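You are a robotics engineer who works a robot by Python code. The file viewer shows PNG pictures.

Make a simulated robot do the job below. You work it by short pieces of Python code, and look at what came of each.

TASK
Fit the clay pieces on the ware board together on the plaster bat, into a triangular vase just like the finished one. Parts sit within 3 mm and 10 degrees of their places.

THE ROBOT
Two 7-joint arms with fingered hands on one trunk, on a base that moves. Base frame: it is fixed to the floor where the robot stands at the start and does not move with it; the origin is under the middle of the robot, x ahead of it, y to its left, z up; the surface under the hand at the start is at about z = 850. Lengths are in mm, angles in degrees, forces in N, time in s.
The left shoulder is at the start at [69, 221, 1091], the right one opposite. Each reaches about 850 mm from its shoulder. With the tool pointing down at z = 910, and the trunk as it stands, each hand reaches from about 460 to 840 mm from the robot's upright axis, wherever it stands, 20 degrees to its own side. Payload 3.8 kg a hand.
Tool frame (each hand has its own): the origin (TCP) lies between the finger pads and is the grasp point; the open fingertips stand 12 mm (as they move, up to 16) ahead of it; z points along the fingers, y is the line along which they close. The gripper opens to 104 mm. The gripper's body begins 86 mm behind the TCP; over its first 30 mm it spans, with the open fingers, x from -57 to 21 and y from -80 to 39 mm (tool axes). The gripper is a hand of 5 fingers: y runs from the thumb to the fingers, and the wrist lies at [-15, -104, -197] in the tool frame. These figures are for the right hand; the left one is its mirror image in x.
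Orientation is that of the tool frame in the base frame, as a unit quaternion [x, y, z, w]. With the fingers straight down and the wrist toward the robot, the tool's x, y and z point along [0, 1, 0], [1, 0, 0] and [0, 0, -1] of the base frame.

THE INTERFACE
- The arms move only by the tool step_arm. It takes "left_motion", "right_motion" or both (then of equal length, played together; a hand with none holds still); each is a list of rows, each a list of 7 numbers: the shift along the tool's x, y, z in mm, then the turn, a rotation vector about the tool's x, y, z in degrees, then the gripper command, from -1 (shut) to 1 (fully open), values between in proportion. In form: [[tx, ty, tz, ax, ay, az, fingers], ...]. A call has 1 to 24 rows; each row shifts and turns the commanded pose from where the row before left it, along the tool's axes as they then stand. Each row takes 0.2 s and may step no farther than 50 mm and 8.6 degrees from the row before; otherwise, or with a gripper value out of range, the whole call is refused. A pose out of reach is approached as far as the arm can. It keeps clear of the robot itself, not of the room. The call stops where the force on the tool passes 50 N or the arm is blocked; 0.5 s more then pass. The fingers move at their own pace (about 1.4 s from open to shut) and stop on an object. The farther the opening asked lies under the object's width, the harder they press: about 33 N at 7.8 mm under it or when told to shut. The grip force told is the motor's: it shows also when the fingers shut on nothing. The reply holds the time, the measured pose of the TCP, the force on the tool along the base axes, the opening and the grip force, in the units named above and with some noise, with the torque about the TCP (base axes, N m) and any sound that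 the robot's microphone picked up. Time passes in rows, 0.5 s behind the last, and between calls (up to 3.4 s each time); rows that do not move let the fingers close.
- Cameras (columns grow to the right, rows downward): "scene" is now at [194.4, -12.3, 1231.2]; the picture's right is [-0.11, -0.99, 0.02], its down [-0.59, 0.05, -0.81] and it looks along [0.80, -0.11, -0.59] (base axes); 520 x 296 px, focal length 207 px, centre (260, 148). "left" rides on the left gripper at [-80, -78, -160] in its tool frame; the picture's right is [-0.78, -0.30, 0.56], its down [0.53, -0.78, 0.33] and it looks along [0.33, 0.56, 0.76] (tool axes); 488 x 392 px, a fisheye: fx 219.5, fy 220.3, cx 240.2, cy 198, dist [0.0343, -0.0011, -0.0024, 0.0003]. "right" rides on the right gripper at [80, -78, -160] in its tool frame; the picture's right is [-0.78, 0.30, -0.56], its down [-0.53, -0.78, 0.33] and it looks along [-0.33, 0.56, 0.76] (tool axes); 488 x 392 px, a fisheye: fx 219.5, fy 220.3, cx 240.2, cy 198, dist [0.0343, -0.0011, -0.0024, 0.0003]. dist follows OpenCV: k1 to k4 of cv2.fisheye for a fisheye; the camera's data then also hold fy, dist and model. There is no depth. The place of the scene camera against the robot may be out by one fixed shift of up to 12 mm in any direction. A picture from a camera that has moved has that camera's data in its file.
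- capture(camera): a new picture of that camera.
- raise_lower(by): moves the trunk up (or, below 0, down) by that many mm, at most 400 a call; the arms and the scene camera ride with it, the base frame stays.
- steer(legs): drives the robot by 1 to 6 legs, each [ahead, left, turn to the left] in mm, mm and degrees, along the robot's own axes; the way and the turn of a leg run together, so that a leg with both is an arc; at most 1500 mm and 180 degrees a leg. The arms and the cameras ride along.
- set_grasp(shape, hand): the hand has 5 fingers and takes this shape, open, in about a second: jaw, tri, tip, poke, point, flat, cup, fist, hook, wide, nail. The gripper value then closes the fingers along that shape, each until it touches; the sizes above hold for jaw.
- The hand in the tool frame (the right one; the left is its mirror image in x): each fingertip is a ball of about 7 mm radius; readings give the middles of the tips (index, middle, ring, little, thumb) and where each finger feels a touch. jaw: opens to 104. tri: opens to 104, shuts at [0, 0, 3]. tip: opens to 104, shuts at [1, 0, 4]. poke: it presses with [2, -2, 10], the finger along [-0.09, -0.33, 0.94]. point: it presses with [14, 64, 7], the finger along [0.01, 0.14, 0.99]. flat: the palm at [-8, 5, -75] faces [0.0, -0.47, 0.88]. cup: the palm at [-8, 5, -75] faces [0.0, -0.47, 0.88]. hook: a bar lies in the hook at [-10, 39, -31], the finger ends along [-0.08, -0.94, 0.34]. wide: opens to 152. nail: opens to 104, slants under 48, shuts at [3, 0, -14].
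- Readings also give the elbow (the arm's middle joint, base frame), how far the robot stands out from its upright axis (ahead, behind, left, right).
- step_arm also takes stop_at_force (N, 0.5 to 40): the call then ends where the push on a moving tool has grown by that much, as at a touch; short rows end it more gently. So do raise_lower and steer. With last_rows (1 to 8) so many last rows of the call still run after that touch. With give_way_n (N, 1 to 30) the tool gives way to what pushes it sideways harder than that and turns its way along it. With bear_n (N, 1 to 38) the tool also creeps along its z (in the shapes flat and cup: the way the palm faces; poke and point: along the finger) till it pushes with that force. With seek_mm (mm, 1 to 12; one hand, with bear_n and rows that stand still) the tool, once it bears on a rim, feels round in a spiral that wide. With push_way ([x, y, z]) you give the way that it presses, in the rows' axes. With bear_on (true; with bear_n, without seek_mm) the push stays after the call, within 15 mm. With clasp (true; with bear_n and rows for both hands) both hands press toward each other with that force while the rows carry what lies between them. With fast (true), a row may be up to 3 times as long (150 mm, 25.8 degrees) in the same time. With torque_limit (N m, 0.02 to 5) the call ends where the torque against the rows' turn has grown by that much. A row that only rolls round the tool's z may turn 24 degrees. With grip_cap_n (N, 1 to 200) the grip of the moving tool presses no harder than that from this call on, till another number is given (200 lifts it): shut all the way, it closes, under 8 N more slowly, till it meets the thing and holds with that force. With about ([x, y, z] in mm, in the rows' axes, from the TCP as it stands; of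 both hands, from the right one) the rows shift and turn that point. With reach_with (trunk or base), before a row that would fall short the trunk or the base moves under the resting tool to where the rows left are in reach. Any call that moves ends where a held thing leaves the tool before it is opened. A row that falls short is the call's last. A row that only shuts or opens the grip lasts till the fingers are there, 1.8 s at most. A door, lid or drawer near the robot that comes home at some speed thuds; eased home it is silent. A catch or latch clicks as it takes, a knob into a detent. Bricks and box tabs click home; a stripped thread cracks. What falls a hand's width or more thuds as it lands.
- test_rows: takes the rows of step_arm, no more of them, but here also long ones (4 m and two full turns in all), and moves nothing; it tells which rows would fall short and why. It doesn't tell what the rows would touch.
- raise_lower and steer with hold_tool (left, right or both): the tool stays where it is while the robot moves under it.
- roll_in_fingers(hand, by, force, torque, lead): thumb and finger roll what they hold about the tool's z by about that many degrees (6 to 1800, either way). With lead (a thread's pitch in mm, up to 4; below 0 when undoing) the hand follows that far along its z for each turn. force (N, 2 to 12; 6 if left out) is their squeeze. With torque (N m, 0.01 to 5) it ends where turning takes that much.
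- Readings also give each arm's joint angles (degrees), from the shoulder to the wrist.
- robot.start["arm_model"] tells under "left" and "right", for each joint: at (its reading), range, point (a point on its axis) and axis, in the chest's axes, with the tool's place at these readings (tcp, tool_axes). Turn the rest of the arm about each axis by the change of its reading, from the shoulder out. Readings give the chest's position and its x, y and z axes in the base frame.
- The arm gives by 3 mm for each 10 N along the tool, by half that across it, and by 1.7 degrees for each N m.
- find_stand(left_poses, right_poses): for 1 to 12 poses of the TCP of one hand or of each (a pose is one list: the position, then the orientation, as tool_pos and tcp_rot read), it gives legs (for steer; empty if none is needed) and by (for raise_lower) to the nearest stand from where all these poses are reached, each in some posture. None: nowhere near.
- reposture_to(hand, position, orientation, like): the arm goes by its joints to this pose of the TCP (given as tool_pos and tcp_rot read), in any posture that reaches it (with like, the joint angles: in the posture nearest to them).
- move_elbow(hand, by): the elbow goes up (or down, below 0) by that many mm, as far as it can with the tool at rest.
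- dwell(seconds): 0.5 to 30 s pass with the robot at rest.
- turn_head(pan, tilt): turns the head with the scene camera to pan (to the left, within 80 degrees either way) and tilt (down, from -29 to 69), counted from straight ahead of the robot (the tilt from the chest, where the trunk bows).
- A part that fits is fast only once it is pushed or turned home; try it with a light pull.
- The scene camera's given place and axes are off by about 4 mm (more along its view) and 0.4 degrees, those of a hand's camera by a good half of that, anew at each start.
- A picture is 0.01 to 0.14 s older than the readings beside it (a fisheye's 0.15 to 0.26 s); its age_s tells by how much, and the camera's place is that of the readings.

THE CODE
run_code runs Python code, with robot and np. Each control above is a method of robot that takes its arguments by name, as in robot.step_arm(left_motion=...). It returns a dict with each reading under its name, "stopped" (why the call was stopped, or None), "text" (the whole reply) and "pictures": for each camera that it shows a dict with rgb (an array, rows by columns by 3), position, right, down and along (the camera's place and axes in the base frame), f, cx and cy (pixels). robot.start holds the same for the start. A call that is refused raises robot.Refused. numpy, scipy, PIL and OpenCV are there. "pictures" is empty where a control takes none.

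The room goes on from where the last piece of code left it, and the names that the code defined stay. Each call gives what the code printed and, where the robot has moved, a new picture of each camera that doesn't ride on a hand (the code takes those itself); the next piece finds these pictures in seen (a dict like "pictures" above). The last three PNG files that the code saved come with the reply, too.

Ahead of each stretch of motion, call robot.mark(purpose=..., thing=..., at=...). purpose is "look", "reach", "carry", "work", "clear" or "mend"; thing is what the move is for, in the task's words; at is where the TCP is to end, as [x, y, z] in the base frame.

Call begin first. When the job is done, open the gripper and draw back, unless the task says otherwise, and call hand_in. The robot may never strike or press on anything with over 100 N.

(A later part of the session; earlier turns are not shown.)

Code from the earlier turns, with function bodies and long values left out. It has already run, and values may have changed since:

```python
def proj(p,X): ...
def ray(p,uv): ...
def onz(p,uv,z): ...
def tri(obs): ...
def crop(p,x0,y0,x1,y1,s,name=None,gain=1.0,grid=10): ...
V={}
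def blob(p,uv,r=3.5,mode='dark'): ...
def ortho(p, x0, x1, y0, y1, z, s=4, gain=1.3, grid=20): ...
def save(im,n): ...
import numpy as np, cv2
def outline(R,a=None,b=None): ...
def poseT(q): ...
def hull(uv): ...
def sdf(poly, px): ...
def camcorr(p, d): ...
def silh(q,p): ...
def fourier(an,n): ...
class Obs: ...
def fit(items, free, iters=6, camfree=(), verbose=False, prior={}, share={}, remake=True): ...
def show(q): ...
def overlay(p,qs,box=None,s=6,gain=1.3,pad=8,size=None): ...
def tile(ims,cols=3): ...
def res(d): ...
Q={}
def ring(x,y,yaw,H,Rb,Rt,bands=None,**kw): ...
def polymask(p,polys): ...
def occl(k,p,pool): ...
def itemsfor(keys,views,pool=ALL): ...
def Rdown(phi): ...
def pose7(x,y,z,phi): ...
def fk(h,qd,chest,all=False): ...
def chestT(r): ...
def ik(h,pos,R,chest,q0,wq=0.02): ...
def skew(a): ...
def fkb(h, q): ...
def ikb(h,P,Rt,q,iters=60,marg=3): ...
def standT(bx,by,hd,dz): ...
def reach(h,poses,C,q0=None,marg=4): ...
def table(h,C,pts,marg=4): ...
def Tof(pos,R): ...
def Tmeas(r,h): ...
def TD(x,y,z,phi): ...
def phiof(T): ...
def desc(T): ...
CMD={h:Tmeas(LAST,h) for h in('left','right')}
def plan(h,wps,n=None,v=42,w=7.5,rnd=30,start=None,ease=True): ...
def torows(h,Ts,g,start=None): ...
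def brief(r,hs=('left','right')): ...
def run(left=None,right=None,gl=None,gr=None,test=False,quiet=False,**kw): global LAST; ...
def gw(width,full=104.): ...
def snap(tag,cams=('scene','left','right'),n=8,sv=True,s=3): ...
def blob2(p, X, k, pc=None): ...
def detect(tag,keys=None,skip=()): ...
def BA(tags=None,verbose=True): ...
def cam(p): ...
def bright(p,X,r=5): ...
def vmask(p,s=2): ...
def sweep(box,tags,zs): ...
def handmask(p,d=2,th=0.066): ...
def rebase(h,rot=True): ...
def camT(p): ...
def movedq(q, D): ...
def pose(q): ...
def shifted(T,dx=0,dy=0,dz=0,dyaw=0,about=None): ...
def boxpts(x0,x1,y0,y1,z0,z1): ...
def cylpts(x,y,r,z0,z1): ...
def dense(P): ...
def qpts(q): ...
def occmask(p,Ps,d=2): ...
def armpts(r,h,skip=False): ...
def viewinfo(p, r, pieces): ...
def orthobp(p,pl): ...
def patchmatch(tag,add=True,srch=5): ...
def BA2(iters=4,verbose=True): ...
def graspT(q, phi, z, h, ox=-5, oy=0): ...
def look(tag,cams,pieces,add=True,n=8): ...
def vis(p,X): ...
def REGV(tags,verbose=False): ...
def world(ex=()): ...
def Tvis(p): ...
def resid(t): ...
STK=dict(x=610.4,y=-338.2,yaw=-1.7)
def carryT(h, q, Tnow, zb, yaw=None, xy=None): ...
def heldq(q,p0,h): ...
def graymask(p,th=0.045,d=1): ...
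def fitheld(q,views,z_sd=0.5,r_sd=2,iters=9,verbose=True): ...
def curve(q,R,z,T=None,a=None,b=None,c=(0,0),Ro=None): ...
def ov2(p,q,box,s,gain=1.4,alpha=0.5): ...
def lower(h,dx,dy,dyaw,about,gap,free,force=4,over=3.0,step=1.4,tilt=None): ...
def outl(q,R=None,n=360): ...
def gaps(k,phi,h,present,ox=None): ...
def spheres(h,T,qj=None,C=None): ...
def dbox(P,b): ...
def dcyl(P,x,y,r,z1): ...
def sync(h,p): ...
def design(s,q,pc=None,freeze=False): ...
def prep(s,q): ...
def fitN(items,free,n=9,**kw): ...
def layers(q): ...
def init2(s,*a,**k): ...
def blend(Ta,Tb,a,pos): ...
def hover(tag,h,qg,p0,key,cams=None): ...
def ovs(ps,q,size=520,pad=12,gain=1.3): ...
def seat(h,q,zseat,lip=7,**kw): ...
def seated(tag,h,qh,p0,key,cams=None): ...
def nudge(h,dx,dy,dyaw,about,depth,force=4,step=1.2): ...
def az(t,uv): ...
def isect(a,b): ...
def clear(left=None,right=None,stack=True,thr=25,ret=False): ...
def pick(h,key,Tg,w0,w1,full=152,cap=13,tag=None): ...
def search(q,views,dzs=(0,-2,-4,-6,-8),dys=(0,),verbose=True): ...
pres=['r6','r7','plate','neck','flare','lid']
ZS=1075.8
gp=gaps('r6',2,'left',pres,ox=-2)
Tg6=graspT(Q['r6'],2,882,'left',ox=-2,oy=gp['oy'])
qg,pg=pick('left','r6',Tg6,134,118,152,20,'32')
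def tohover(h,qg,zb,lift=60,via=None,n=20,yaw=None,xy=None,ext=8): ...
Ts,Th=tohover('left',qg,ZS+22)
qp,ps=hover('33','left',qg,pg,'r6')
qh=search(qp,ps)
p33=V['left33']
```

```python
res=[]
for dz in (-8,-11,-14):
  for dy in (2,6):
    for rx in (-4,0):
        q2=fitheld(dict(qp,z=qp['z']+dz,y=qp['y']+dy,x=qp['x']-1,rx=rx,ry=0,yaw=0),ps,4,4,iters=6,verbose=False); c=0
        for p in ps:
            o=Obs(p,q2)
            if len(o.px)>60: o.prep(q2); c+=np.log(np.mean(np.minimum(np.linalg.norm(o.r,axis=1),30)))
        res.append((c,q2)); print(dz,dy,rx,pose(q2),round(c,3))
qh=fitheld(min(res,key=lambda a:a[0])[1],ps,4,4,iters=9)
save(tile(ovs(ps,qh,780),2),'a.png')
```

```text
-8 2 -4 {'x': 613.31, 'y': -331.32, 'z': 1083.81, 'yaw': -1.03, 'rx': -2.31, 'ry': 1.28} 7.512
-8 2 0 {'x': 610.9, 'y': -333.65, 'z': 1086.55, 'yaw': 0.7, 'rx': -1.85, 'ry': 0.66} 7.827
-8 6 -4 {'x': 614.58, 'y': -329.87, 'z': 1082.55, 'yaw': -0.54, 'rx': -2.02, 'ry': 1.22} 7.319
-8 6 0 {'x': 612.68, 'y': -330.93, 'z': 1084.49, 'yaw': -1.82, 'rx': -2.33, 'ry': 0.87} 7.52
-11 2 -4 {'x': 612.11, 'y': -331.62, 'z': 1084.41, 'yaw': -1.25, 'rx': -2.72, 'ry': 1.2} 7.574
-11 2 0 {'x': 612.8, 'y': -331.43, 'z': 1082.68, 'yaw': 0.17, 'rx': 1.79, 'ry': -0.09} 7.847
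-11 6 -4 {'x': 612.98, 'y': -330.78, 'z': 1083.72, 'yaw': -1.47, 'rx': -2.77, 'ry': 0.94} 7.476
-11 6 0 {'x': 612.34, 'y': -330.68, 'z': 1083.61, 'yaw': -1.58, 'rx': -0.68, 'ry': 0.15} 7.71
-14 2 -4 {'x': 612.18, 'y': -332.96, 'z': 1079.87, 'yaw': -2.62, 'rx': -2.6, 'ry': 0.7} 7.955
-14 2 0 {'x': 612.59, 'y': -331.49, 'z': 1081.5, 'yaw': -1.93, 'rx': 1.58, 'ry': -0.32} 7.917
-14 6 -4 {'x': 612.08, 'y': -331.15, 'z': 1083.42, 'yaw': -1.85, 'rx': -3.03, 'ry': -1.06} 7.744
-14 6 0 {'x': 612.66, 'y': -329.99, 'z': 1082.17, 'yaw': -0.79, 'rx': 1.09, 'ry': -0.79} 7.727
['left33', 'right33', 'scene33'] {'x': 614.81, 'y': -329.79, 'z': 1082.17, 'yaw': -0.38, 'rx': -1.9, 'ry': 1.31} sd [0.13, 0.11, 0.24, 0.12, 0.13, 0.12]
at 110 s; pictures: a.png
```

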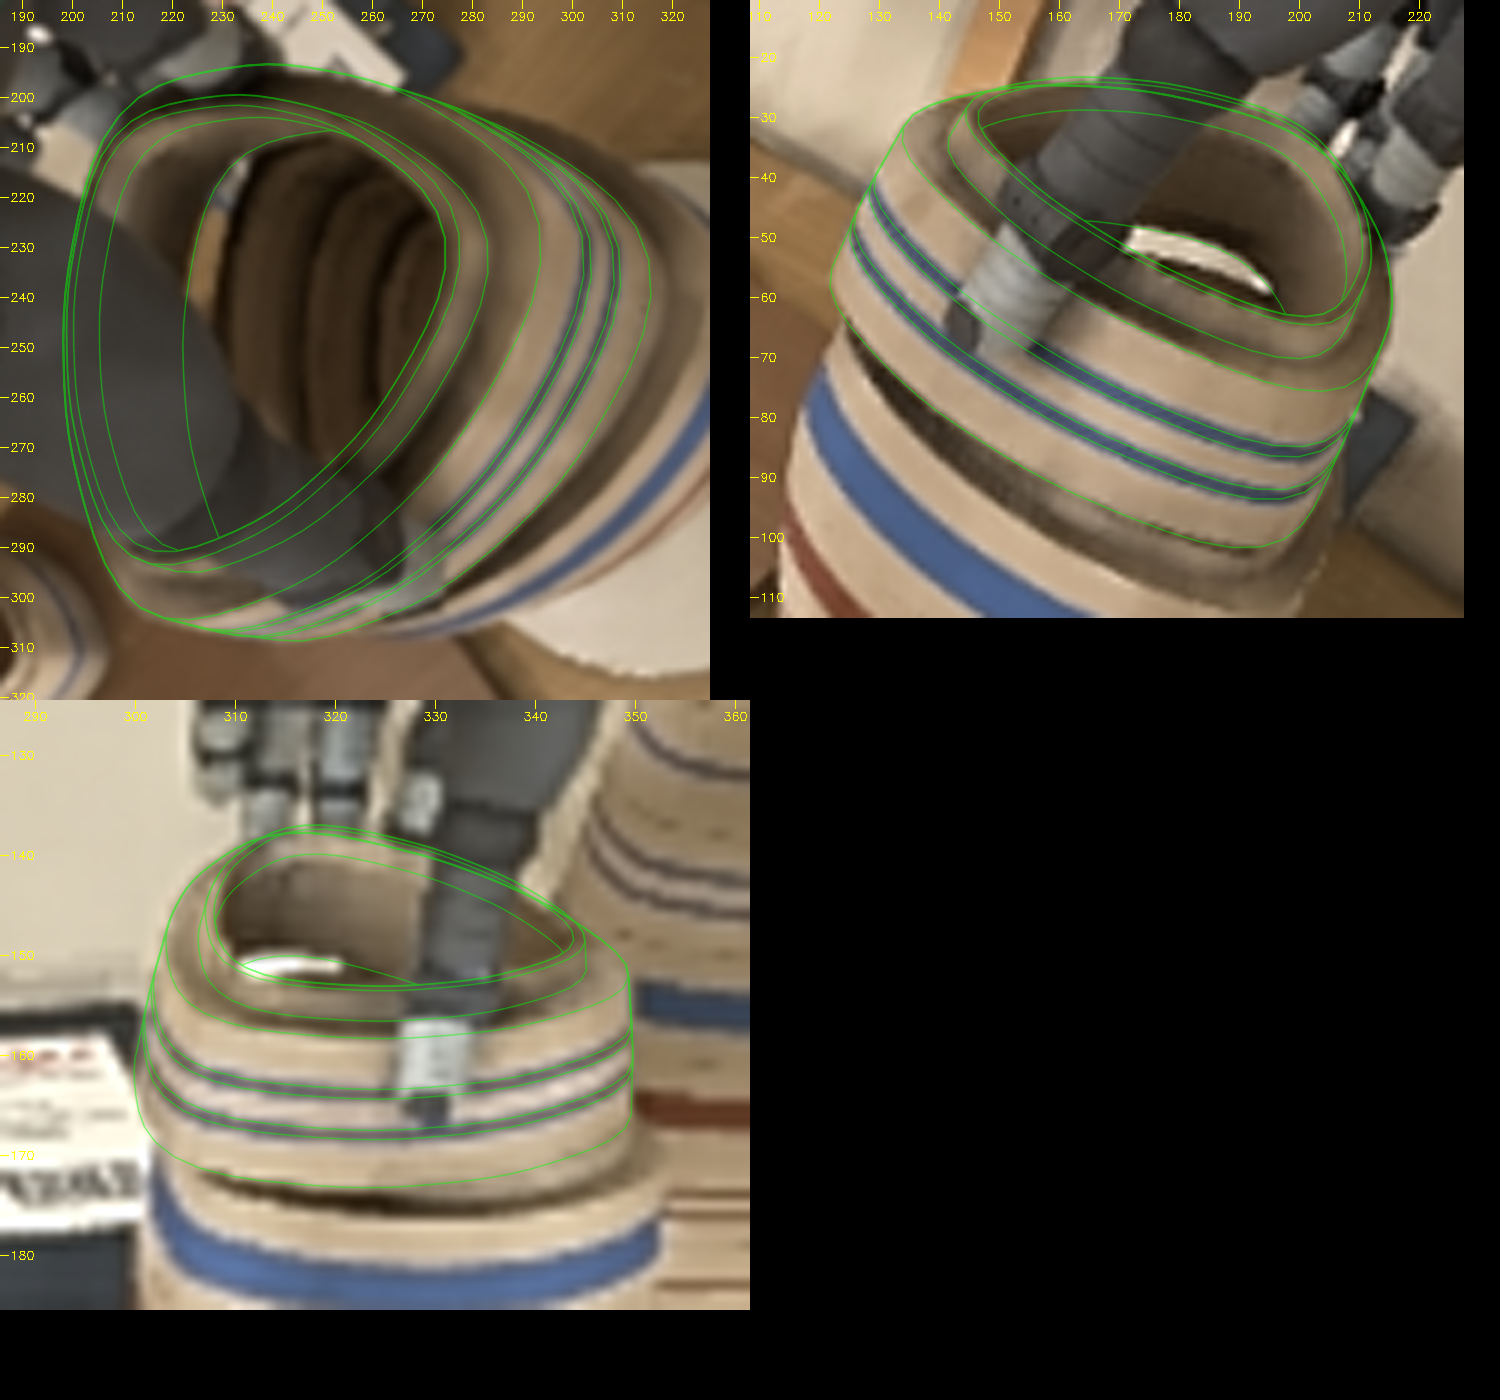

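```python
q5=dict(Q['r5']); q5['prior']={'z':(q5['z'],1)}
sd,O=fit([(q5,[(p,[qh]) for p in ps])],[['x','y','yaw','z']],iters=6); print('r5',pose(q5),sd)
q4=dict(Q['r4']); q4['prior']={'z':(q4['z'],1)}
sd,O=fit([(q4,[(p,[qh,q5]) for p in ps[1:]])],[['x','y','yaw','z']],iters=6); print('r4',pose(q4),sd)
print(desc(CMD['left']), desc(Tvis(p33)))
```

```text
r5 {'x': 609.66, 'y': -338.67, 'z': 1040.7, 'yaw': -2.01, 'rx': -0.12, 'ry': -0.04} {(0, 'x'): 0.05, (0, 'y'): 0.07, (0, 'yaw'): 0.13, (0, 'z'): 0.09}
r4 {'x': 611.18, 'y': -338.65, 'z': 1003.92, 'yaw': -1.18, 'rx': 0.0, 'ry': 0.0} {(0, 'x'): 0.19, (0, 'y'): 0.12, (0, 'yaw'): 0.2, (0, 'z'): 0.26}
[ 615.79 -339.04 1114.52] phi -15.58 tilt [0. 0.] [ 616.34 -338.52 1113.72] phi -15.68 tilt [-0.23 -0.64]
at 110 s; pictures: none, as the robot has not moved
```

```python
STK.update(x=610.1,y=-338.5,yaw=-1.7); ZS=1076.0
robot.mark(purpose='mend',thing='double blue ring',at=[611.3,-347.5,1119.])
T0=CMD['left'].copy(); dx,dy=STK['x']-qh['x'],STK['y']-qh['y']
T1=shifted(T0,dx,dy,5.0,STK['yaw']-qh['yaw'],(qh['x'],qh['y']))
Ts=[shifted(T0,0,0,3.5),shifted(T0,dx*0.1,dy*0.1,5.0),blend(T0,T1,0.55,(T0[:3,3]*0.45+T1[:3,3]*0.55)*[1,1,0]+[0,0,T1[2,3]]),T1,T1,T1]
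r=run(left=Ts,stop_at_force=7)
qp,ps=hover('34','left',qh,p33,'r6')
qh2=search(qp,ps,dzs=(0,-2,-4)); p34=V['left34']
save(tile(ovs(ps,qh2,780),2),'a.png')
```

```text
t 111.1 stopped: None
  left [ 610.  -348.5 1117.5] phi -16.83 tilt [-0.18 -0.14] | meas-cmd [-0.9 -0.7 -2. ] [-0.2 -0.1  0.1]
    F [0.0, -0.7, -2.6] T [-0.01, -0.01, -0.01] w 96.6 ff 19.7 elbow [378.0, -8.1, 1266.5] q [108.4, -15.0, -86.9, 54.2, 70.8, -75.0, 55.6]
    tips [[-4.5, 47.4, 6.3], [11.3, 54.0, 4.9], [27.9, 53.6, 1.1], [42.9, 50.0, -15.1], [1.3, -54.5, 3.5]]
   > left_touch: [[-5.1, 42.7, -2.6], [11.2, 50.7, 4.5], [26.0, 51.4, 1.0], -, [0.9, -49.4, -2.9]]
   > left joints allow a turn about the tool's z of: [70.0, -20.0]
   > chest position: [72.9, -125.1, 1206.1]
left34 112 6 dv [-0.77  0.06  1.11  0.05 -0.02  0.06] sd [0.29 0.29 0.19] px 0.24
right34 141 3 dv [ 0.38  1.24  1.01  0.15 -0.09  0.01] sd [0.22 0.24 0.15] px 0.17
scene34 65 7 dv [-0.23  0.48  0.42 -0.02  0.03 -0.01] sd [0.62 0.56 0.3 ] px 0.2
pred {'x': 609.47, 'y': -339.47, 'z': 1086.18, 'yaw': -1.47, 'rx': -1.78, 'ry': 1.86}
seen-cmd [ 0.2 -0.5 -1.8] [-0.15 -0.11  0.12]
0 {'x': 609.49, 'y': -339.46, 'z': 1085.48, 'yaw': -1.05, 'rx': -1.42, 'ry': 2.04} 7.268
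-2 {'x': 609.7, 'y': -339.24, 'z': 1084.92, 'yaw': -0.64, 'rx': -1.21, 'ry': 1.9} 7.274
-4 {'x': 610.43, 'y': -339.4, 'z': 1083.45, 'yaw': -0.73, 'rx': -2.18, 'ry': 1.03} 7.529
['left34', 'right34', 'scene34'] {'x': 609.55, 'y': -339.38, 'z': 1085.3, 'yaw': -1.11, 'rx': -1.29, 'ry': 2.08} sd [0.1, 0.1, 0.19, 0.11, 0.11, 0.13]
at 111 s; pictures: scene, a.png
```

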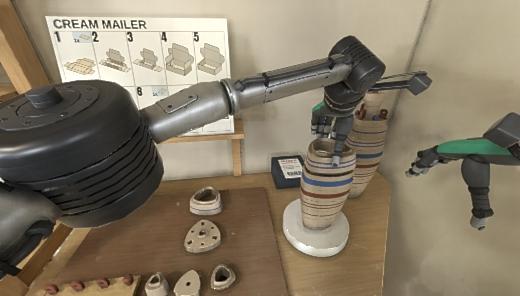

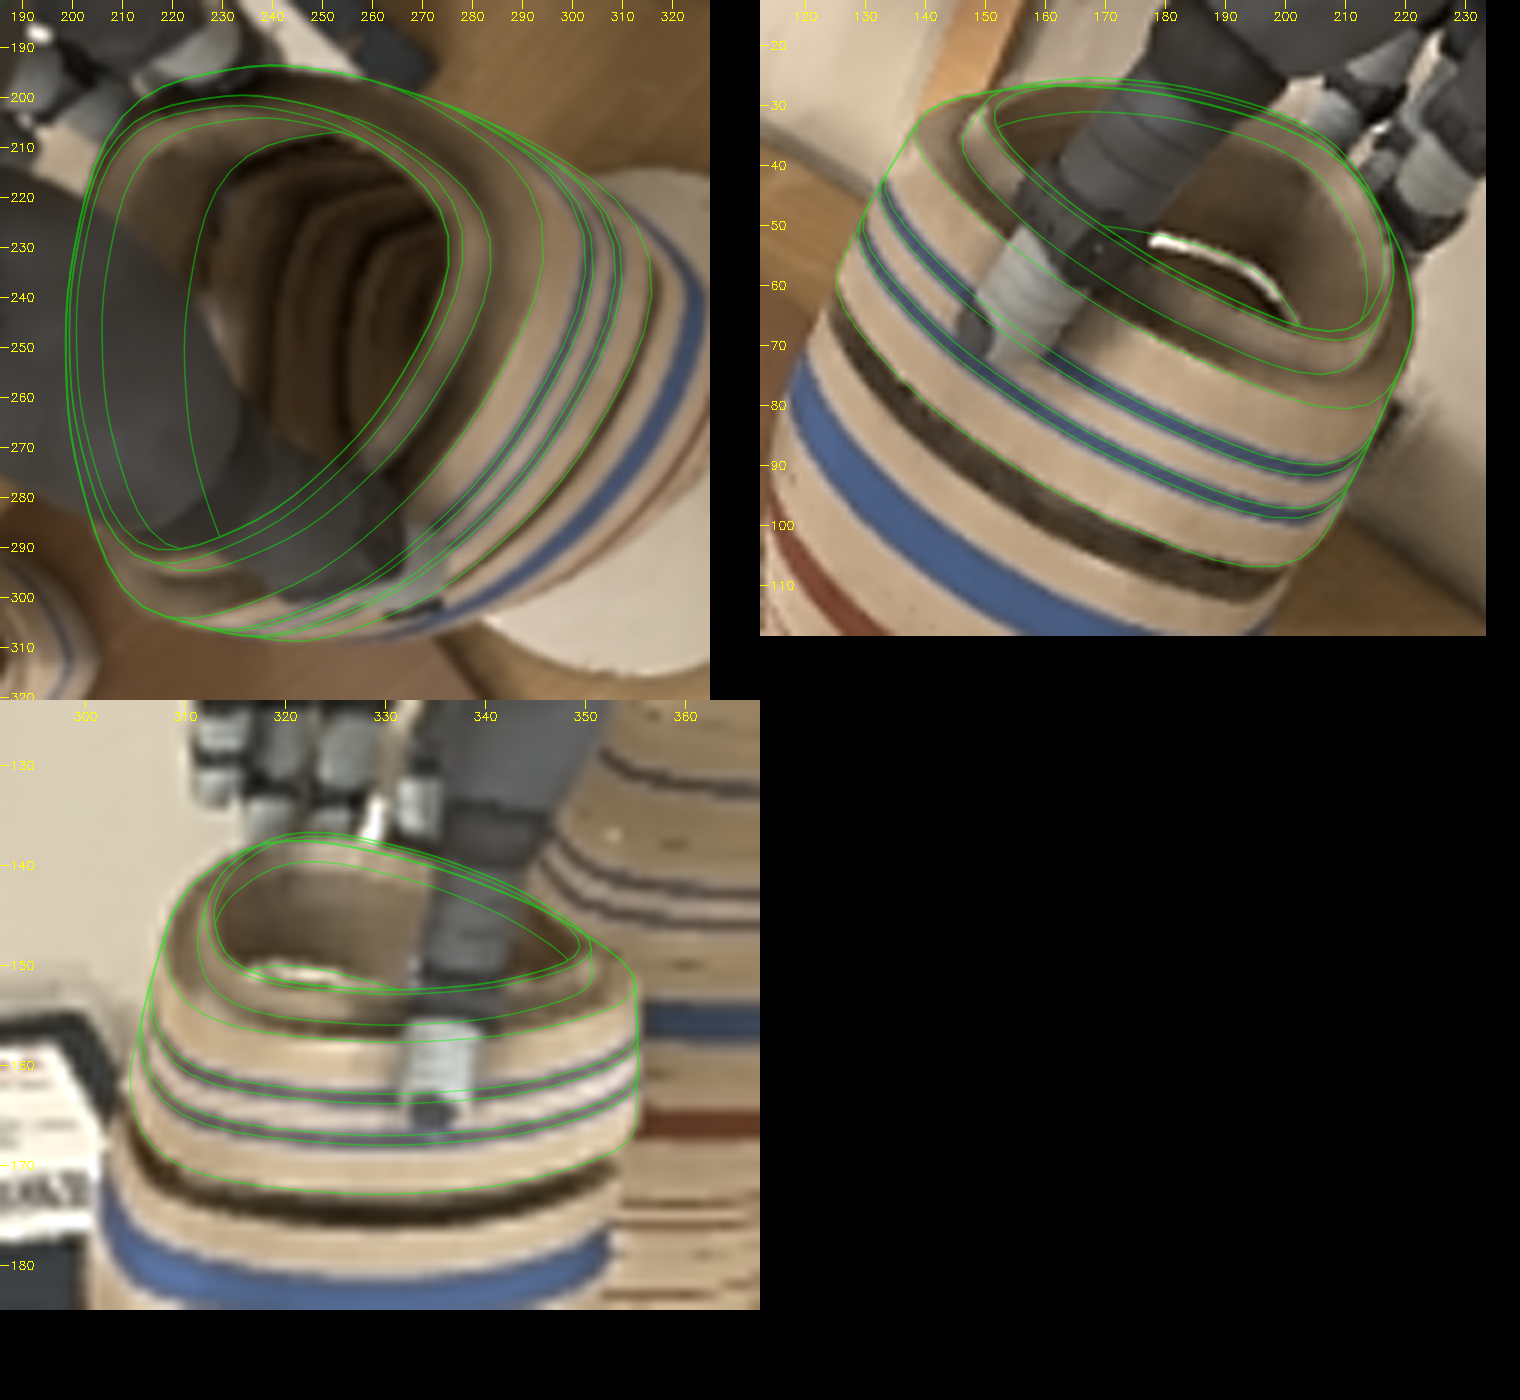

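```python
robot.mark(purpose='carry',thing='double blue ring',at=[611.,-347.,1108.])
r=seat('left',qh2,ZS,force=6,over=4.5,step=1.3)
qs=seated('35','left',qh2,p34,'r6')
```

```text
t 114.1 stopped: stopped in row 12 (left hand): the force on the tool changed by as much as was asked; the commanded pose now lies on the row's line, as far along as the tool got
  left [ 610.6 -348.6 1108.2] phi -17.59 tilt [ 1.33 -2.01] | meas-cmd [ 0.3 -0.6  4.8] [ 0.   0.1 -0.1]
    F [-0.6, -0.7, -1.0] T [-0.03, 0.05, -0.02] w 97.7 ff 20.2 elbow [379.5, -3.3, 1267.4] q [107.8, -14.3, -88.2, 56.8, 68.7, -74.6, 56.7]
    tips [[-5.4, 47.5, 6.7], [11.3, 54.0, 4.9], [27.9, 53.6, 1.1], [42.9, 50.0, -15.1], [1.3, -54.5, 3.5]]
   > left_touch: [[-5.2, 42.4, -2.4], [11.3, 50.9, 4.5], [26.3, 50.1, 1.4], -, [1.0, -48.4, -3.9]]
   > left joints allow a turn about the tool's z of: [70.0, -20.0]
   > chest position: [72.8, -125.3, 1206.1]
   > stopped in row 12 (left hand): the force on the tool changed by as much as was asked; the commanded pose now lies on the row's line, as far along as the tool got
stop in row 12 commanded down 14.7
went down (reading) 9.3 of 9.299677118085583
left35 108 6 dv [-0.63 -0.3   0.13 -0.03 -0.09  0.06] sd [0.28 0.27 0.18] px 0.22
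right35 135 3 dv [ 0.04  1.14  0.69  0.14 -0.06  0.  ] sd [0.22 0.24 0.14] px 0.16
scene35 66 7 dv [-0.18  0.53  0.57 -0.03  0.03 -0.01] sd [0.61 0.56 0.3 ] px 0.16
pred {'x': 609.97, 'y': -337.37, 'z': 1075.96, 'yaw': -1.83, 'rx': 0.02, 'ry': 0.23}
seen-cmd [0.1 1.  0.3] [-0.16  0.11 -0.01]
['left35', 'right35', 'scene35'] {'x': 609.61, 'y': -337.72, 'z': 1076.58, 'yaw': -2.04, 'rx': -0.5, 'ry': 0.31} sd [0.13, 0.11, 0.19, 0.12, 0.12, 0.14]
at 114 s; pictures: scene, a.png
```

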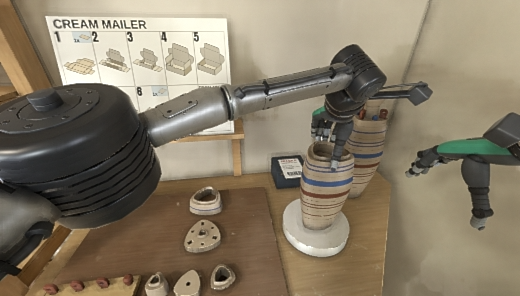

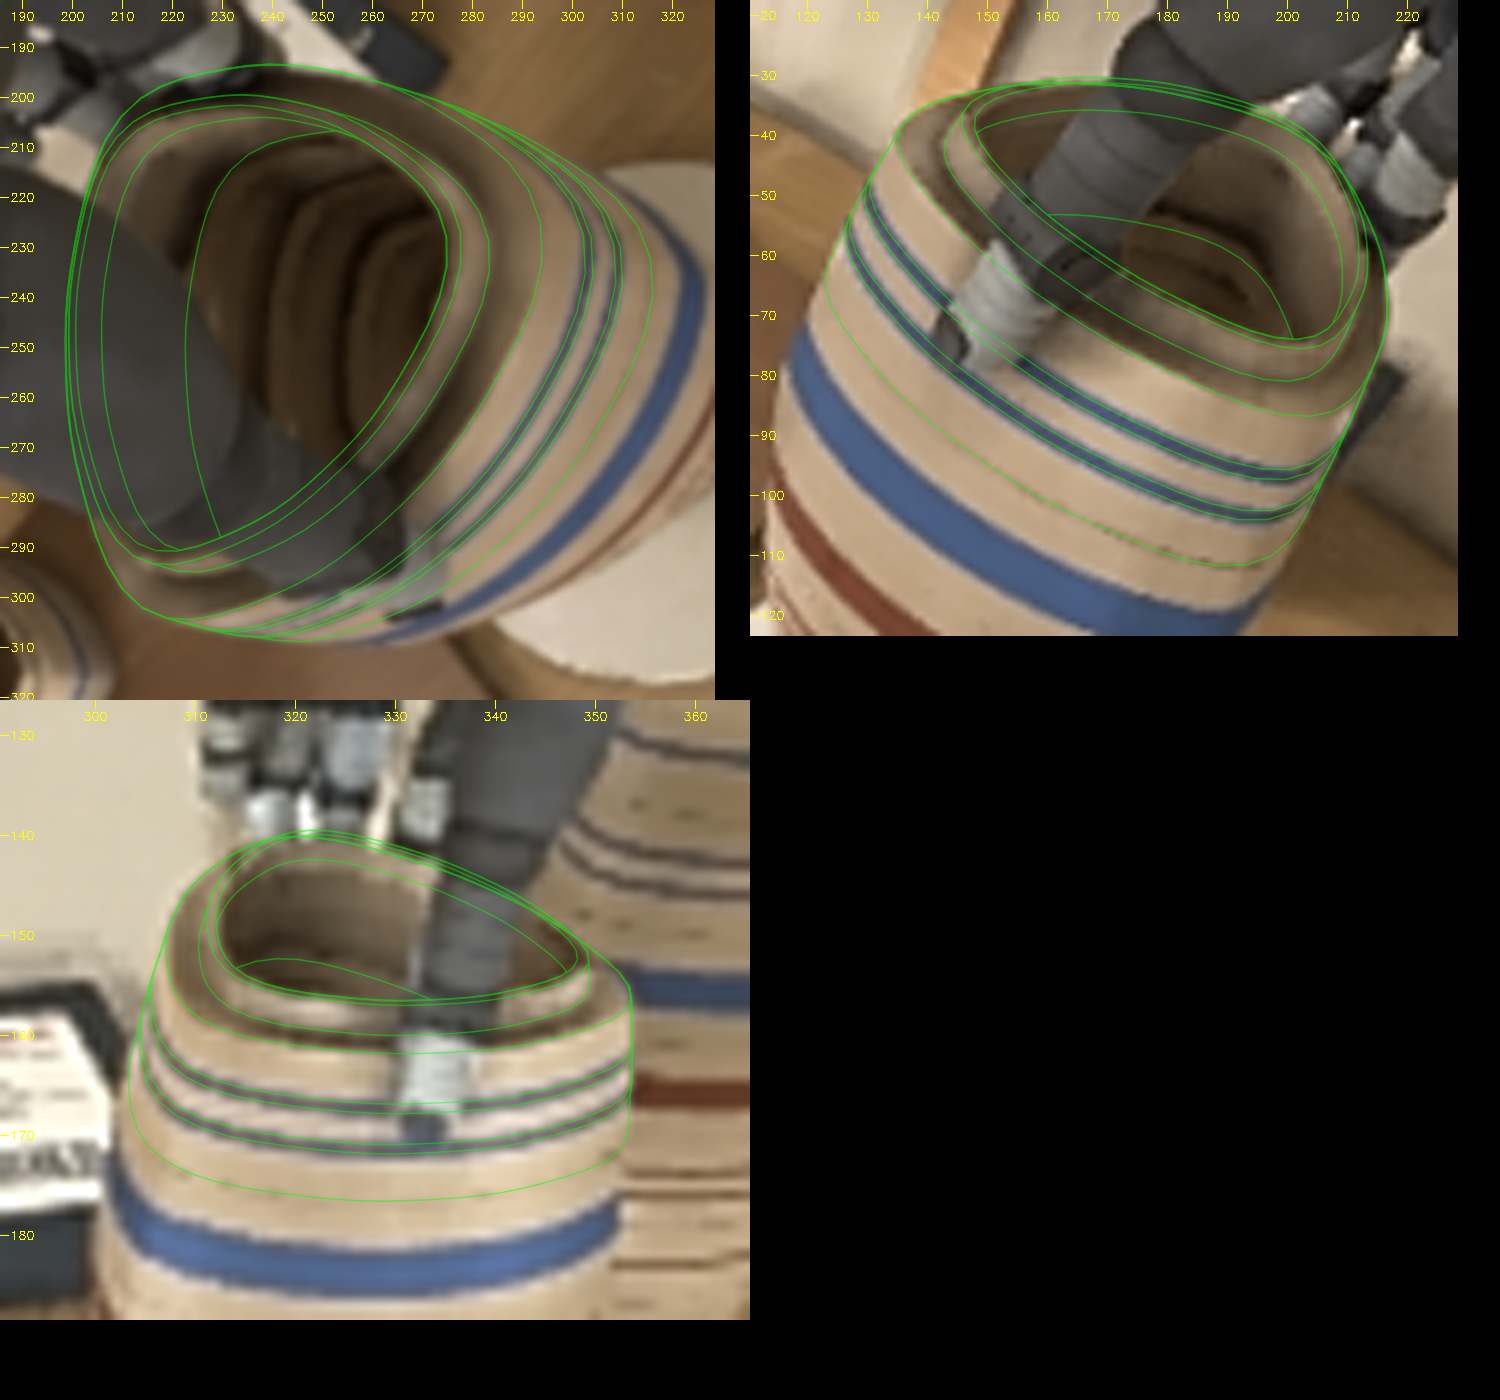

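```python
Q['r6_board']=dict(Q['r6']); Q['r6']=dict(qs,prior={},rx=0,ry=0)
STK['top']=1119.; ZS=1112.3
pres=['r7','plate','neck','flare','lid']
for phi in (-27,-21,-15): print(phi,gaps('r7',phi,'left',pres,ox=-2))
o=outl(Q['plate'])-[Q['plate']['x'],Q['plate']['y']]; print('plate r range',np.linalg.norm(o,axis=1).min(),np.linalg.norm(o,axis=1).max())
gp=gaps('r7',-21,'left',pres,ox=-2)
Tg7=graspT(Q['r7'],-21,884,'left',ox=-2,oy=gp['oy'])
T0=CMD['left']; Th=shifted(Tg7,0,0,48)
T1=shifted(T0,0,0,40)
T2=blend(T1,Th,0.3,[615,-215,1146])
T3=blend(T1,Th,0.8,[665,-75,990])
Ts=[T0,T0]+plan('left',[T1,T2,T3,shifted(Th,-8,-6,16),Th],rnd=25,n=20)+[Th]
g=[gw(110,152),gw(122,152)]+[gw(122,152)]*21
TR=TD(455,-497,1200,0)
Tr=[CMD['right']]*8+plan('right',[TR],n=10)
run(left=Ts,gl=g,right=Tr,test=True)
QQ=clear(left=Ts,right=Tr,thr=45,ret=True); print(QQ['right'][-1].round(1))
for T in Ts[::2]: print(desc(T))
```

```text
-27 {'ox': -2, 'oy': np.float64(-3.2), 'w': np.float64(96.1), 'thumb': 99, 'fing': [99, 99, 99]}
-21 {'ox': -2, 'oy': np.float64(-3.9), 'w': np.float64(96.0), 'thumb': np.float64(36.8), 'fing': [99, 99, 99]}
-15 {'ox': -2, 'oy': np.float64(-4.2), 'w': np.float64(95.9), 'thumb': np.float64(22.3), 'fing': [99, 99, 99]}
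plate r range 40.6929444027842 50.3201908332348
23 rows: every row is in reach
left fingertips at the last pose, as now bent (base frame): [[776.0, -48.0, 925.0], [788.0, -34.0, 926.0], [793.0, -18.0, 930.0], [796.0, -3.0, 946.0], [684.0, -5.0, 928.0]]
right fingertips at the last pose, as now bent (base frame): [[520.0, -491.0, 1199.0], [522.0, -508.0, 1199.0], [523.0, -525.0, 1202.0], [520.0, -540.0, 1223.0], [389.0, -497.0, 1201.0]]
{'left-ledge': (7.5, 19, 'knuckle'), 'left-poster': (33.8, 19, 'knuckle'), 'left-stack': (-8.0, 0, 'tip'), 'arms': (63.3, 0, 'camera/knuckle')}
[  79.6   98.2  -38.7  123.   -84.9   85.9 -152.3    0. ]
[ 610.36 -347.31 1108.08] phi -17.52 tilt [ 1.29 -2.08]
[ 610.36 -347.31 1115.85] phi -17.52 tilt [ 1.29 -2.08]
[ 610.92 -331.25 1146.17] phi -17.64 tilt [ 1.24 -2.01]
[ 612.81 -277.43 1146.98] phi -18.07 tilt [ 1.08 -1.76]
[ 615.53 -223.33 1143.33] phi -18.50 tilt [ 0.91 -1.5 ]
[ 626.27 -183.45 1110.85] phi -18.95 tilt [ 0.74 -1.23]
[ 639.15 -147.39 1070.66] phi -19.40 tilt [ 0.58 -0.96]
[ 652.03 -111.32 1030.47] phi -19.85 tilt [ 0.41 -0.69]
[668.12 -76.17 991.88] phi -20.30 tilt [ 0.25 -0.42]
[703.94 -46.67 963.15] phi -20.75 tilt [ 0.09 -0.15]
[731.55 -26.46 936.71] phi -21.00 tilt [0. 0.]
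[733.9  -24.69 932.  ] phi -21.00 tilt [0. 0.]
at 114 s; pictures: scene
```

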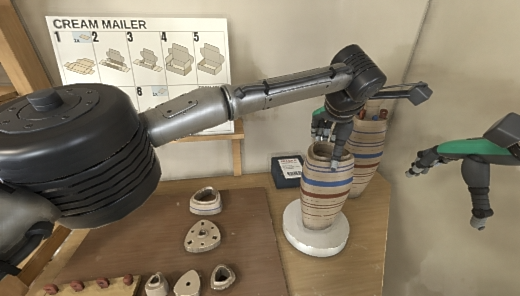

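```python
Th=shifted(Tg7,0,0,43)
T3=blend(T1,Th,0.8,[672,-62,945])
Ts=[T0,T0]+plan('left',[T1,T2,T3,Th],rnd=22,n=20)+[Th]
clear(left=Ts,right=Tr,thr=45); clear(left=[Th],thr=60); clear(left=[Tg7],thr=60)
for T in Ts[12:]: print(desc(T))
```

```text
{'left-ledge': (20.7, 20, 'knuckle'), 'left-stack': (-8.0, 0, 'tip'), 'arms': (63.3, 0, 'camera/knuckle')}
{'left-ledge': (20.8, 0, 'knuckle'), 'left-poster': (46.7, 0, 'palm'), 'arms': (382.3, 0, 'camera/pip')}
{'left-ledge': (50.7, 0, 'flange'), 'arms': (386.1, 0, 'camera/tip')}
[ 639.49 -149.25 1059.63] phi -19.30 tilt [ 0.61 -1.02]
[ 645.76 -132.43 1037.52] phi -19.50 tilt [ 0.54 -0.9 ]
[ 652.03 -115.6  1015.41] phi -19.69 tilt [ 0.47 -0.79]
[658.3  -98.77 993.3 ] phi -19.88 tilt [ 0.4  -0.67]
[664.57 -81.94 971.2 ] phi -20.07 tilt [ 0.33 -0.56]
[673.14 -65.45 951.1 ] phi -20.27 tilt [ 0.26 -0.44]
[691.29 -50.37 939.39] phi -20.52 tilt [ 0.17 -0.29]
[714.96 -36.1  932.51] phi -20.79 tilt [ 0.08 -0.13]
[729.17 -27.54 928.38] phi -20.95 tilt [ 0.02 -0.03]
[733.9  -24.69 927.  ] phi -21.00 tilt [-0. -0.]
[733.9  -24.69 927.  ] phi -21.00 tilt [0. 0.]
at 114 s; pictures: none, as the robot has not moved
```

```python
robot.mark(purpose='reach',thing='thin blue ring',at=[float(v) for v in Tg7[:3,3]])
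r=run(left=Ts,gl=g,right=Tr,stop_at_force=None) if False else run(left=Ts,gl=g,right=Tr)
ps=look('36',('left','right','scene'),world())
pl,pr,psn=ps
psn['mask']=graymask(psn)
q=dict(Q['r7'],prior={'Rb':(50,0.5),'Rt':(44.7,0.5),'bw':(1.2,0.3)})
fit([(q,[(pl,),(psn,)])],[['x','y','yaw','Rb','Rt','bw']],iters=6); print(pose(q),q['Rb'],q['Rt'],q['bw'])
q6=fitheld(Q['r6'],[pr,psn],1,1,iters=6)
sync('left',pl)
save(tile(ovs([pl,psn],q,700)+ovs([pr,psn],q6,700),2),'a.png')
save(pr['rgb'],'b.png')
```

```text
t 121.5 stopped: None
  left [734.5 -25.  925. ] phi -20.78 tilt [0. 0.] | meas-cmd [ 0.6 -0.3 -2. ] [0.  0.  0.2]
    F [0.5, -0.8, -0.3] T [-0.01, -0.01, 0.0] w 123.4 ff 0.0 elbow [376.8, 218.6, 1170.9] q [87.9, 30.0, -92.8, 70.5, 70.1, -48.0, 27.4]
    tips [[-5.4, 66.7, -3.3], [11.2, 68.0, -1.0], [27.5, 68.6, -5.0], [42.9, 63.4, -24.1], [0.0, -68.0, -3.7]]
  right [ 456.1 -497.1 1200.3] phi -0.16 tilt [0.   0.32] | meas-cmd [ 1.1 -0.1  0.3] [ 0.   0.3 -0.2]
    F [1.0, -0.4, 0.7] T [0.0, -0.02, -0.01] w 114.7 ff 0.0 elbow [100.1, -638.0, 1232.2] q [81.5, 97.4, -40.5, 122.7, -85.6, 86.6, -152.2]
    tips [[6.7, 64.1, 0.1], [-10.5, 66.2, 0.4], [-28.1, 66.6, -3.2], [-42.8, 64.5, -24.3], [-0.1, -66.6, -1.6]]
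   > left joints allow a turn about the tool's z of: [50.0, -90.0]
   > right joints allow a turn about the tool's z of: [40.0, -10.0]
   > chest position: [72.7, -125.1, 1206.4]
left36 63 6 dv [-1.07  1.56  0.58 -0.03  0.09  0.01] sd [0.16 0.18 0.09] px 0.42
right36 120 6 dv [ 0.26  0.89  0.28  0.11 -0.01 -0.02] sd [0.32 0.4  0.21] px 0.15
scene36 65 7 dv [ 0.16  0.69  0.31 -0.   -0.    0.  ] sd [0.63 0.56 0.31] px 0.21
{'x': 730.7, 'y': -21.39, 'z': 862.05, 'yaw': -8.7, 'rx': 0.0, 'ry': 0.0} 50.004810224764384 43.96232613774738 1.0307694548466493
['right36', 'scene36'] {'x': 610.8, 'y': -337.57, 'z': 1075.51, 'yaw': -0.99, 'rx': 0.19, 'ry': 0.03} sd [0.11, 0.14, 0.22, 0.15, 0.16, 0.15]
seen-cmd [-0.5 -0.2 -2.1] [-0.14  0.05  0.26]
Traceback (most recent call last):
  File "code87", line 11, in <module>
    save(pr['rgb'],'b.png')
    ~~~~^^^^^^^^^^^^^^^^^^^
  File "code5", line 15, in save
    def save(im,n): Image.fromarray(im).save(n)
                    ~~~~~~~~~~~~~~~^^^^
TypeError: Cannot handle this data type: (1, 1, 3), <f4
at 121 s; pictures: scene, a.png
```

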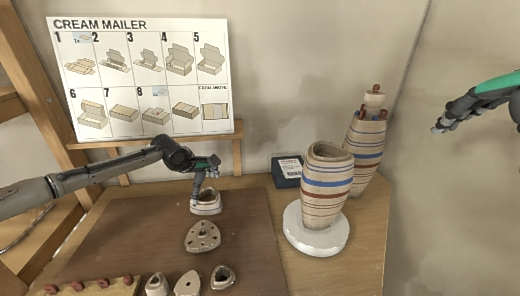

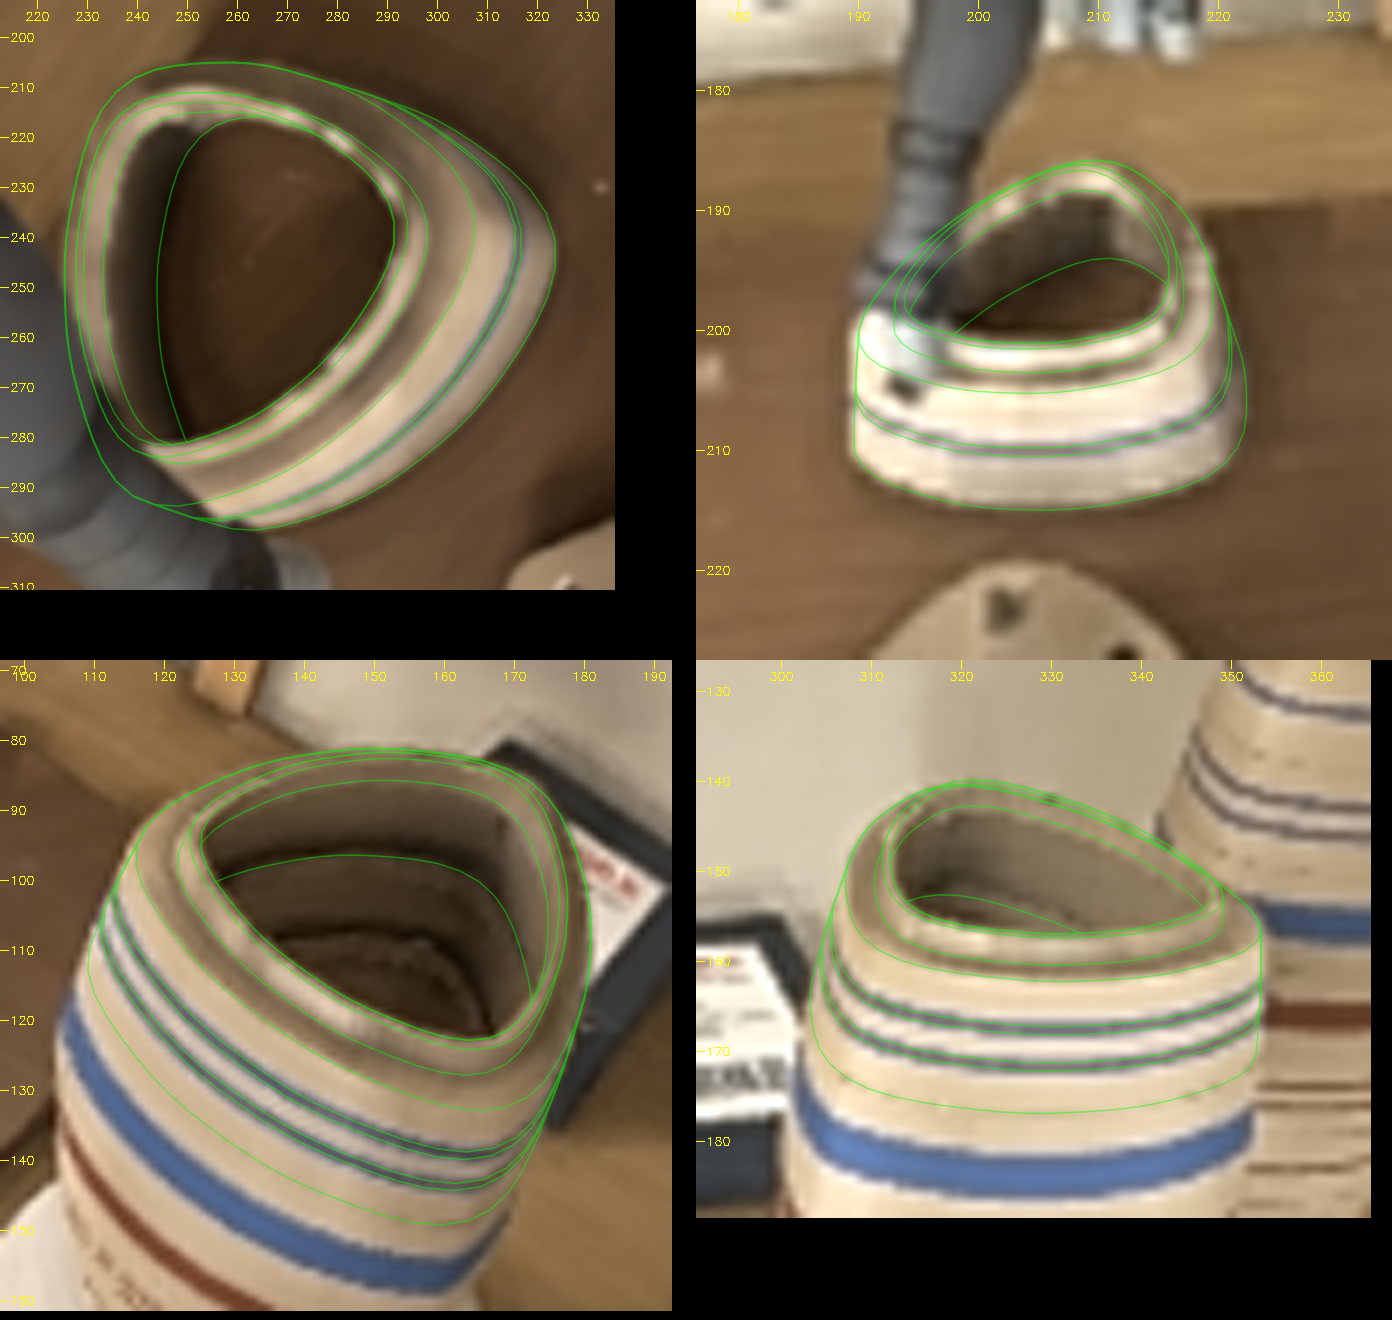

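```python
Q['r7'].update({k:q[k] for k in('x','y','yaw','Rb','Rt','bw')},prior={})
Q['r6']=dict(q6,prior={},rx=0,ry=0)
STK.update(x=610.8,y=-338.0,yaw=-1.4); ZS=1111.7
gp=gaps('r7',-21,'left',pres,ox=-2); print(gp)
Tg7=graspT(Q['r7'],-21,883,'left',ox=-2,oy=gp['oy'])
qg,pg=pick('left','r7',Tg7,121,106,152,18,'37')
```

```text
{'ox': -2, 'oy': np.float64(-3.8), 'w': np.float64(95.1), 'thumb': np.float64(36.7), 'fing': [99, 99, 99]}
t 123.4 stopped: None
  left [734.  -26.1 883.3] phi -20.78 tilt [0. 0.] | meas-cmd [ 0.5 -1.5  0.3] [0.  0.  0.2]
    F [-1.3, 0.6, 1.0] T [0.02, 0.0, 0.0] w 93.7 ff 17.6 elbow [377.0, 211.8, 1151.0] q [83.9, 28.6, -93.3, 68.1, 67.3, -44.3, 28.1]
    tips [[-6.2, 53.4, 3.2], [11.1, 52.4, 4.1], [26.8, 49.6, -0.4], [43.4, 55.4, -19.1], [-0.3, -58.2, 1.8]]
   > left_touch: [-, [12.2, 46.5, 4.8], -, -, [-0.4, -46.4, -14.7]]
   > left joints allow a turn about the tool's z of: [50.0, -90.0]
   > chest position: [72.9, -125.1, 1206.4]
left37 76 5 dv [-1.38 -0.4  -0.02 -0.17  0.09  0.06] sd [0.13 0.14 0.08] px 0.46
{'x': 728.56, 'y': -20.23, 'z': 862.05, 'yaw': -8.88, 'rx': 0.0, 'ry': 0.0}
seen-cmd [-1.2 -1.1  1.2] [-0.09  0.02  0.29]
at 123 s; pictures: scene, a.png
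```

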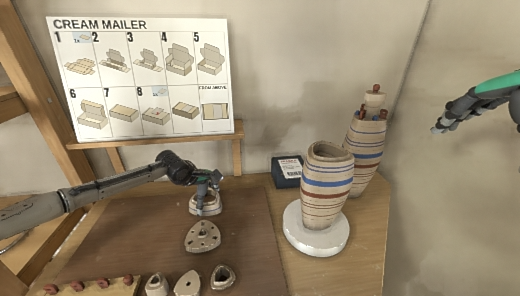

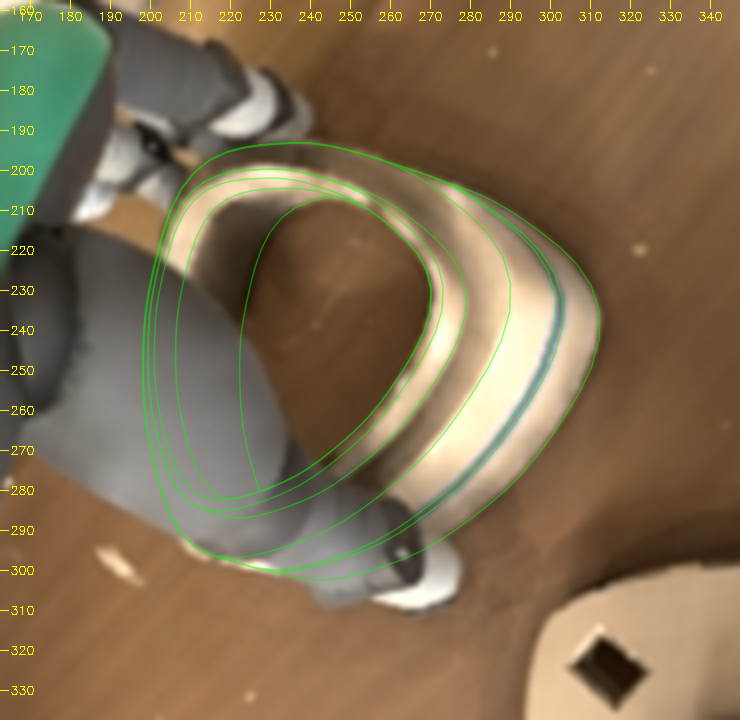

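```python
T0=CMD['left'].copy(); Th=carryT('left',qg,T0,ZS+30)
robot.mark(purpose='carry',thing='thin blue ring',at=[float(v) for v in shifted(Th,0,0,-30)[:3,3]])
r=run(left=plan('left',[shifted(T0,-3,0,30)],n=4))
p=look('38',('left',),world(['r7'])+[heldq(qg,pg,'left')],add=False)[0]
qp=movedq(qg,camT(p)@np.linalg.inv(camT(pg))); print('pred',pose(qp))
psn=look('38',('scene',),world(['r7'])+[heldq(qg,pg,'left')],add=False)[0]; psn['mask']=graymask(psn)
q38=search(qp,[p,psn],dzs=(0,-3,-6,-9)); p38=p
save(tile(ovs([p,psn],q38,700),2),'a.png')
```

```text
t 124.8 stopped: None
  left [730.7 -25.1 912.2] phi -20.68 tilt [0. 0.] | meas-cmd [ 1.   0.3 -1.6] [0.  0.  0.3]
    F [-0.7, -0.5, -1.6] T [0.02, -0.01, 0.0] w 93.7 ff 18.4 elbow [378.8, 215.5, 1165.6] q [86.9, 30.1, -93.4, 70.9, 68.9, -46.9, 28.5]
    tips [[-6.9, 50.4, 4.6], [11.1, 53.3, 4.2], [27.2, 49.9, -0.6], [43.6, 58.5, -21.3], [0.0, -50.8, 3.9]]
   > left_touch: [[-5.2, 41.0, -12.7], [12.1, 49.2, 5.8], -, -, [-0.2, -44.4, 1.4]]
   > left joints allow a turn about the tool's z of: [50.0, -90.0]
   > chest position: [72.0, -123.9, 1206.9]
left38 94 6 dv [ 0.1   0.59 -0.06  0.01  0.08 -0.01] sd [0.13 0.13 0.07] px 0.32
pred {'x': 726.99, 'y': -19.58, 'z': 890.68, 'yaw': -8.86, 'rx': -0.01, 'ry': 0.02}
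scene38 72 7 dv [ 0.46  0.65  0.19  0.   -0.02  0.03] sd [0.63 0.56 0.3 ] px 0.21
0 {'x': 728.75, 'y': -20.13, 'z': 891.1, 'yaw': -9.13, 'rx': -0.14, 'ry': 0.18} 4.371
-3 {'x': 728.56, 'y': -19.76, 'z': 889.71, 'yaw': -9.13, 'rx': 1.04, 'ry': -2.74} 4.753
-6 {'x': 728.42, 'y': -18.96, 'z': 884.27, 'yaw': -10.11, 'rx': 1.86, 'ry': -1.14} 4.896
-9 {'x': 727.05, 'y': -20.04, 'z': 883.04, 'yaw': -9.46, 'rx': 0.36, 'ry': -0.15} 4.864
['left38', 'scene38'] {'x': 729.88, 'y': -19.77, 'z': 890.31, 'yaw': -8.17, 'rx': 0.38, 'ry': 0.61} sd [0.17, 0.14, 0.24, 0.25, 0.22, 0.19]
at 125 s; pictures: scene, a.png
```

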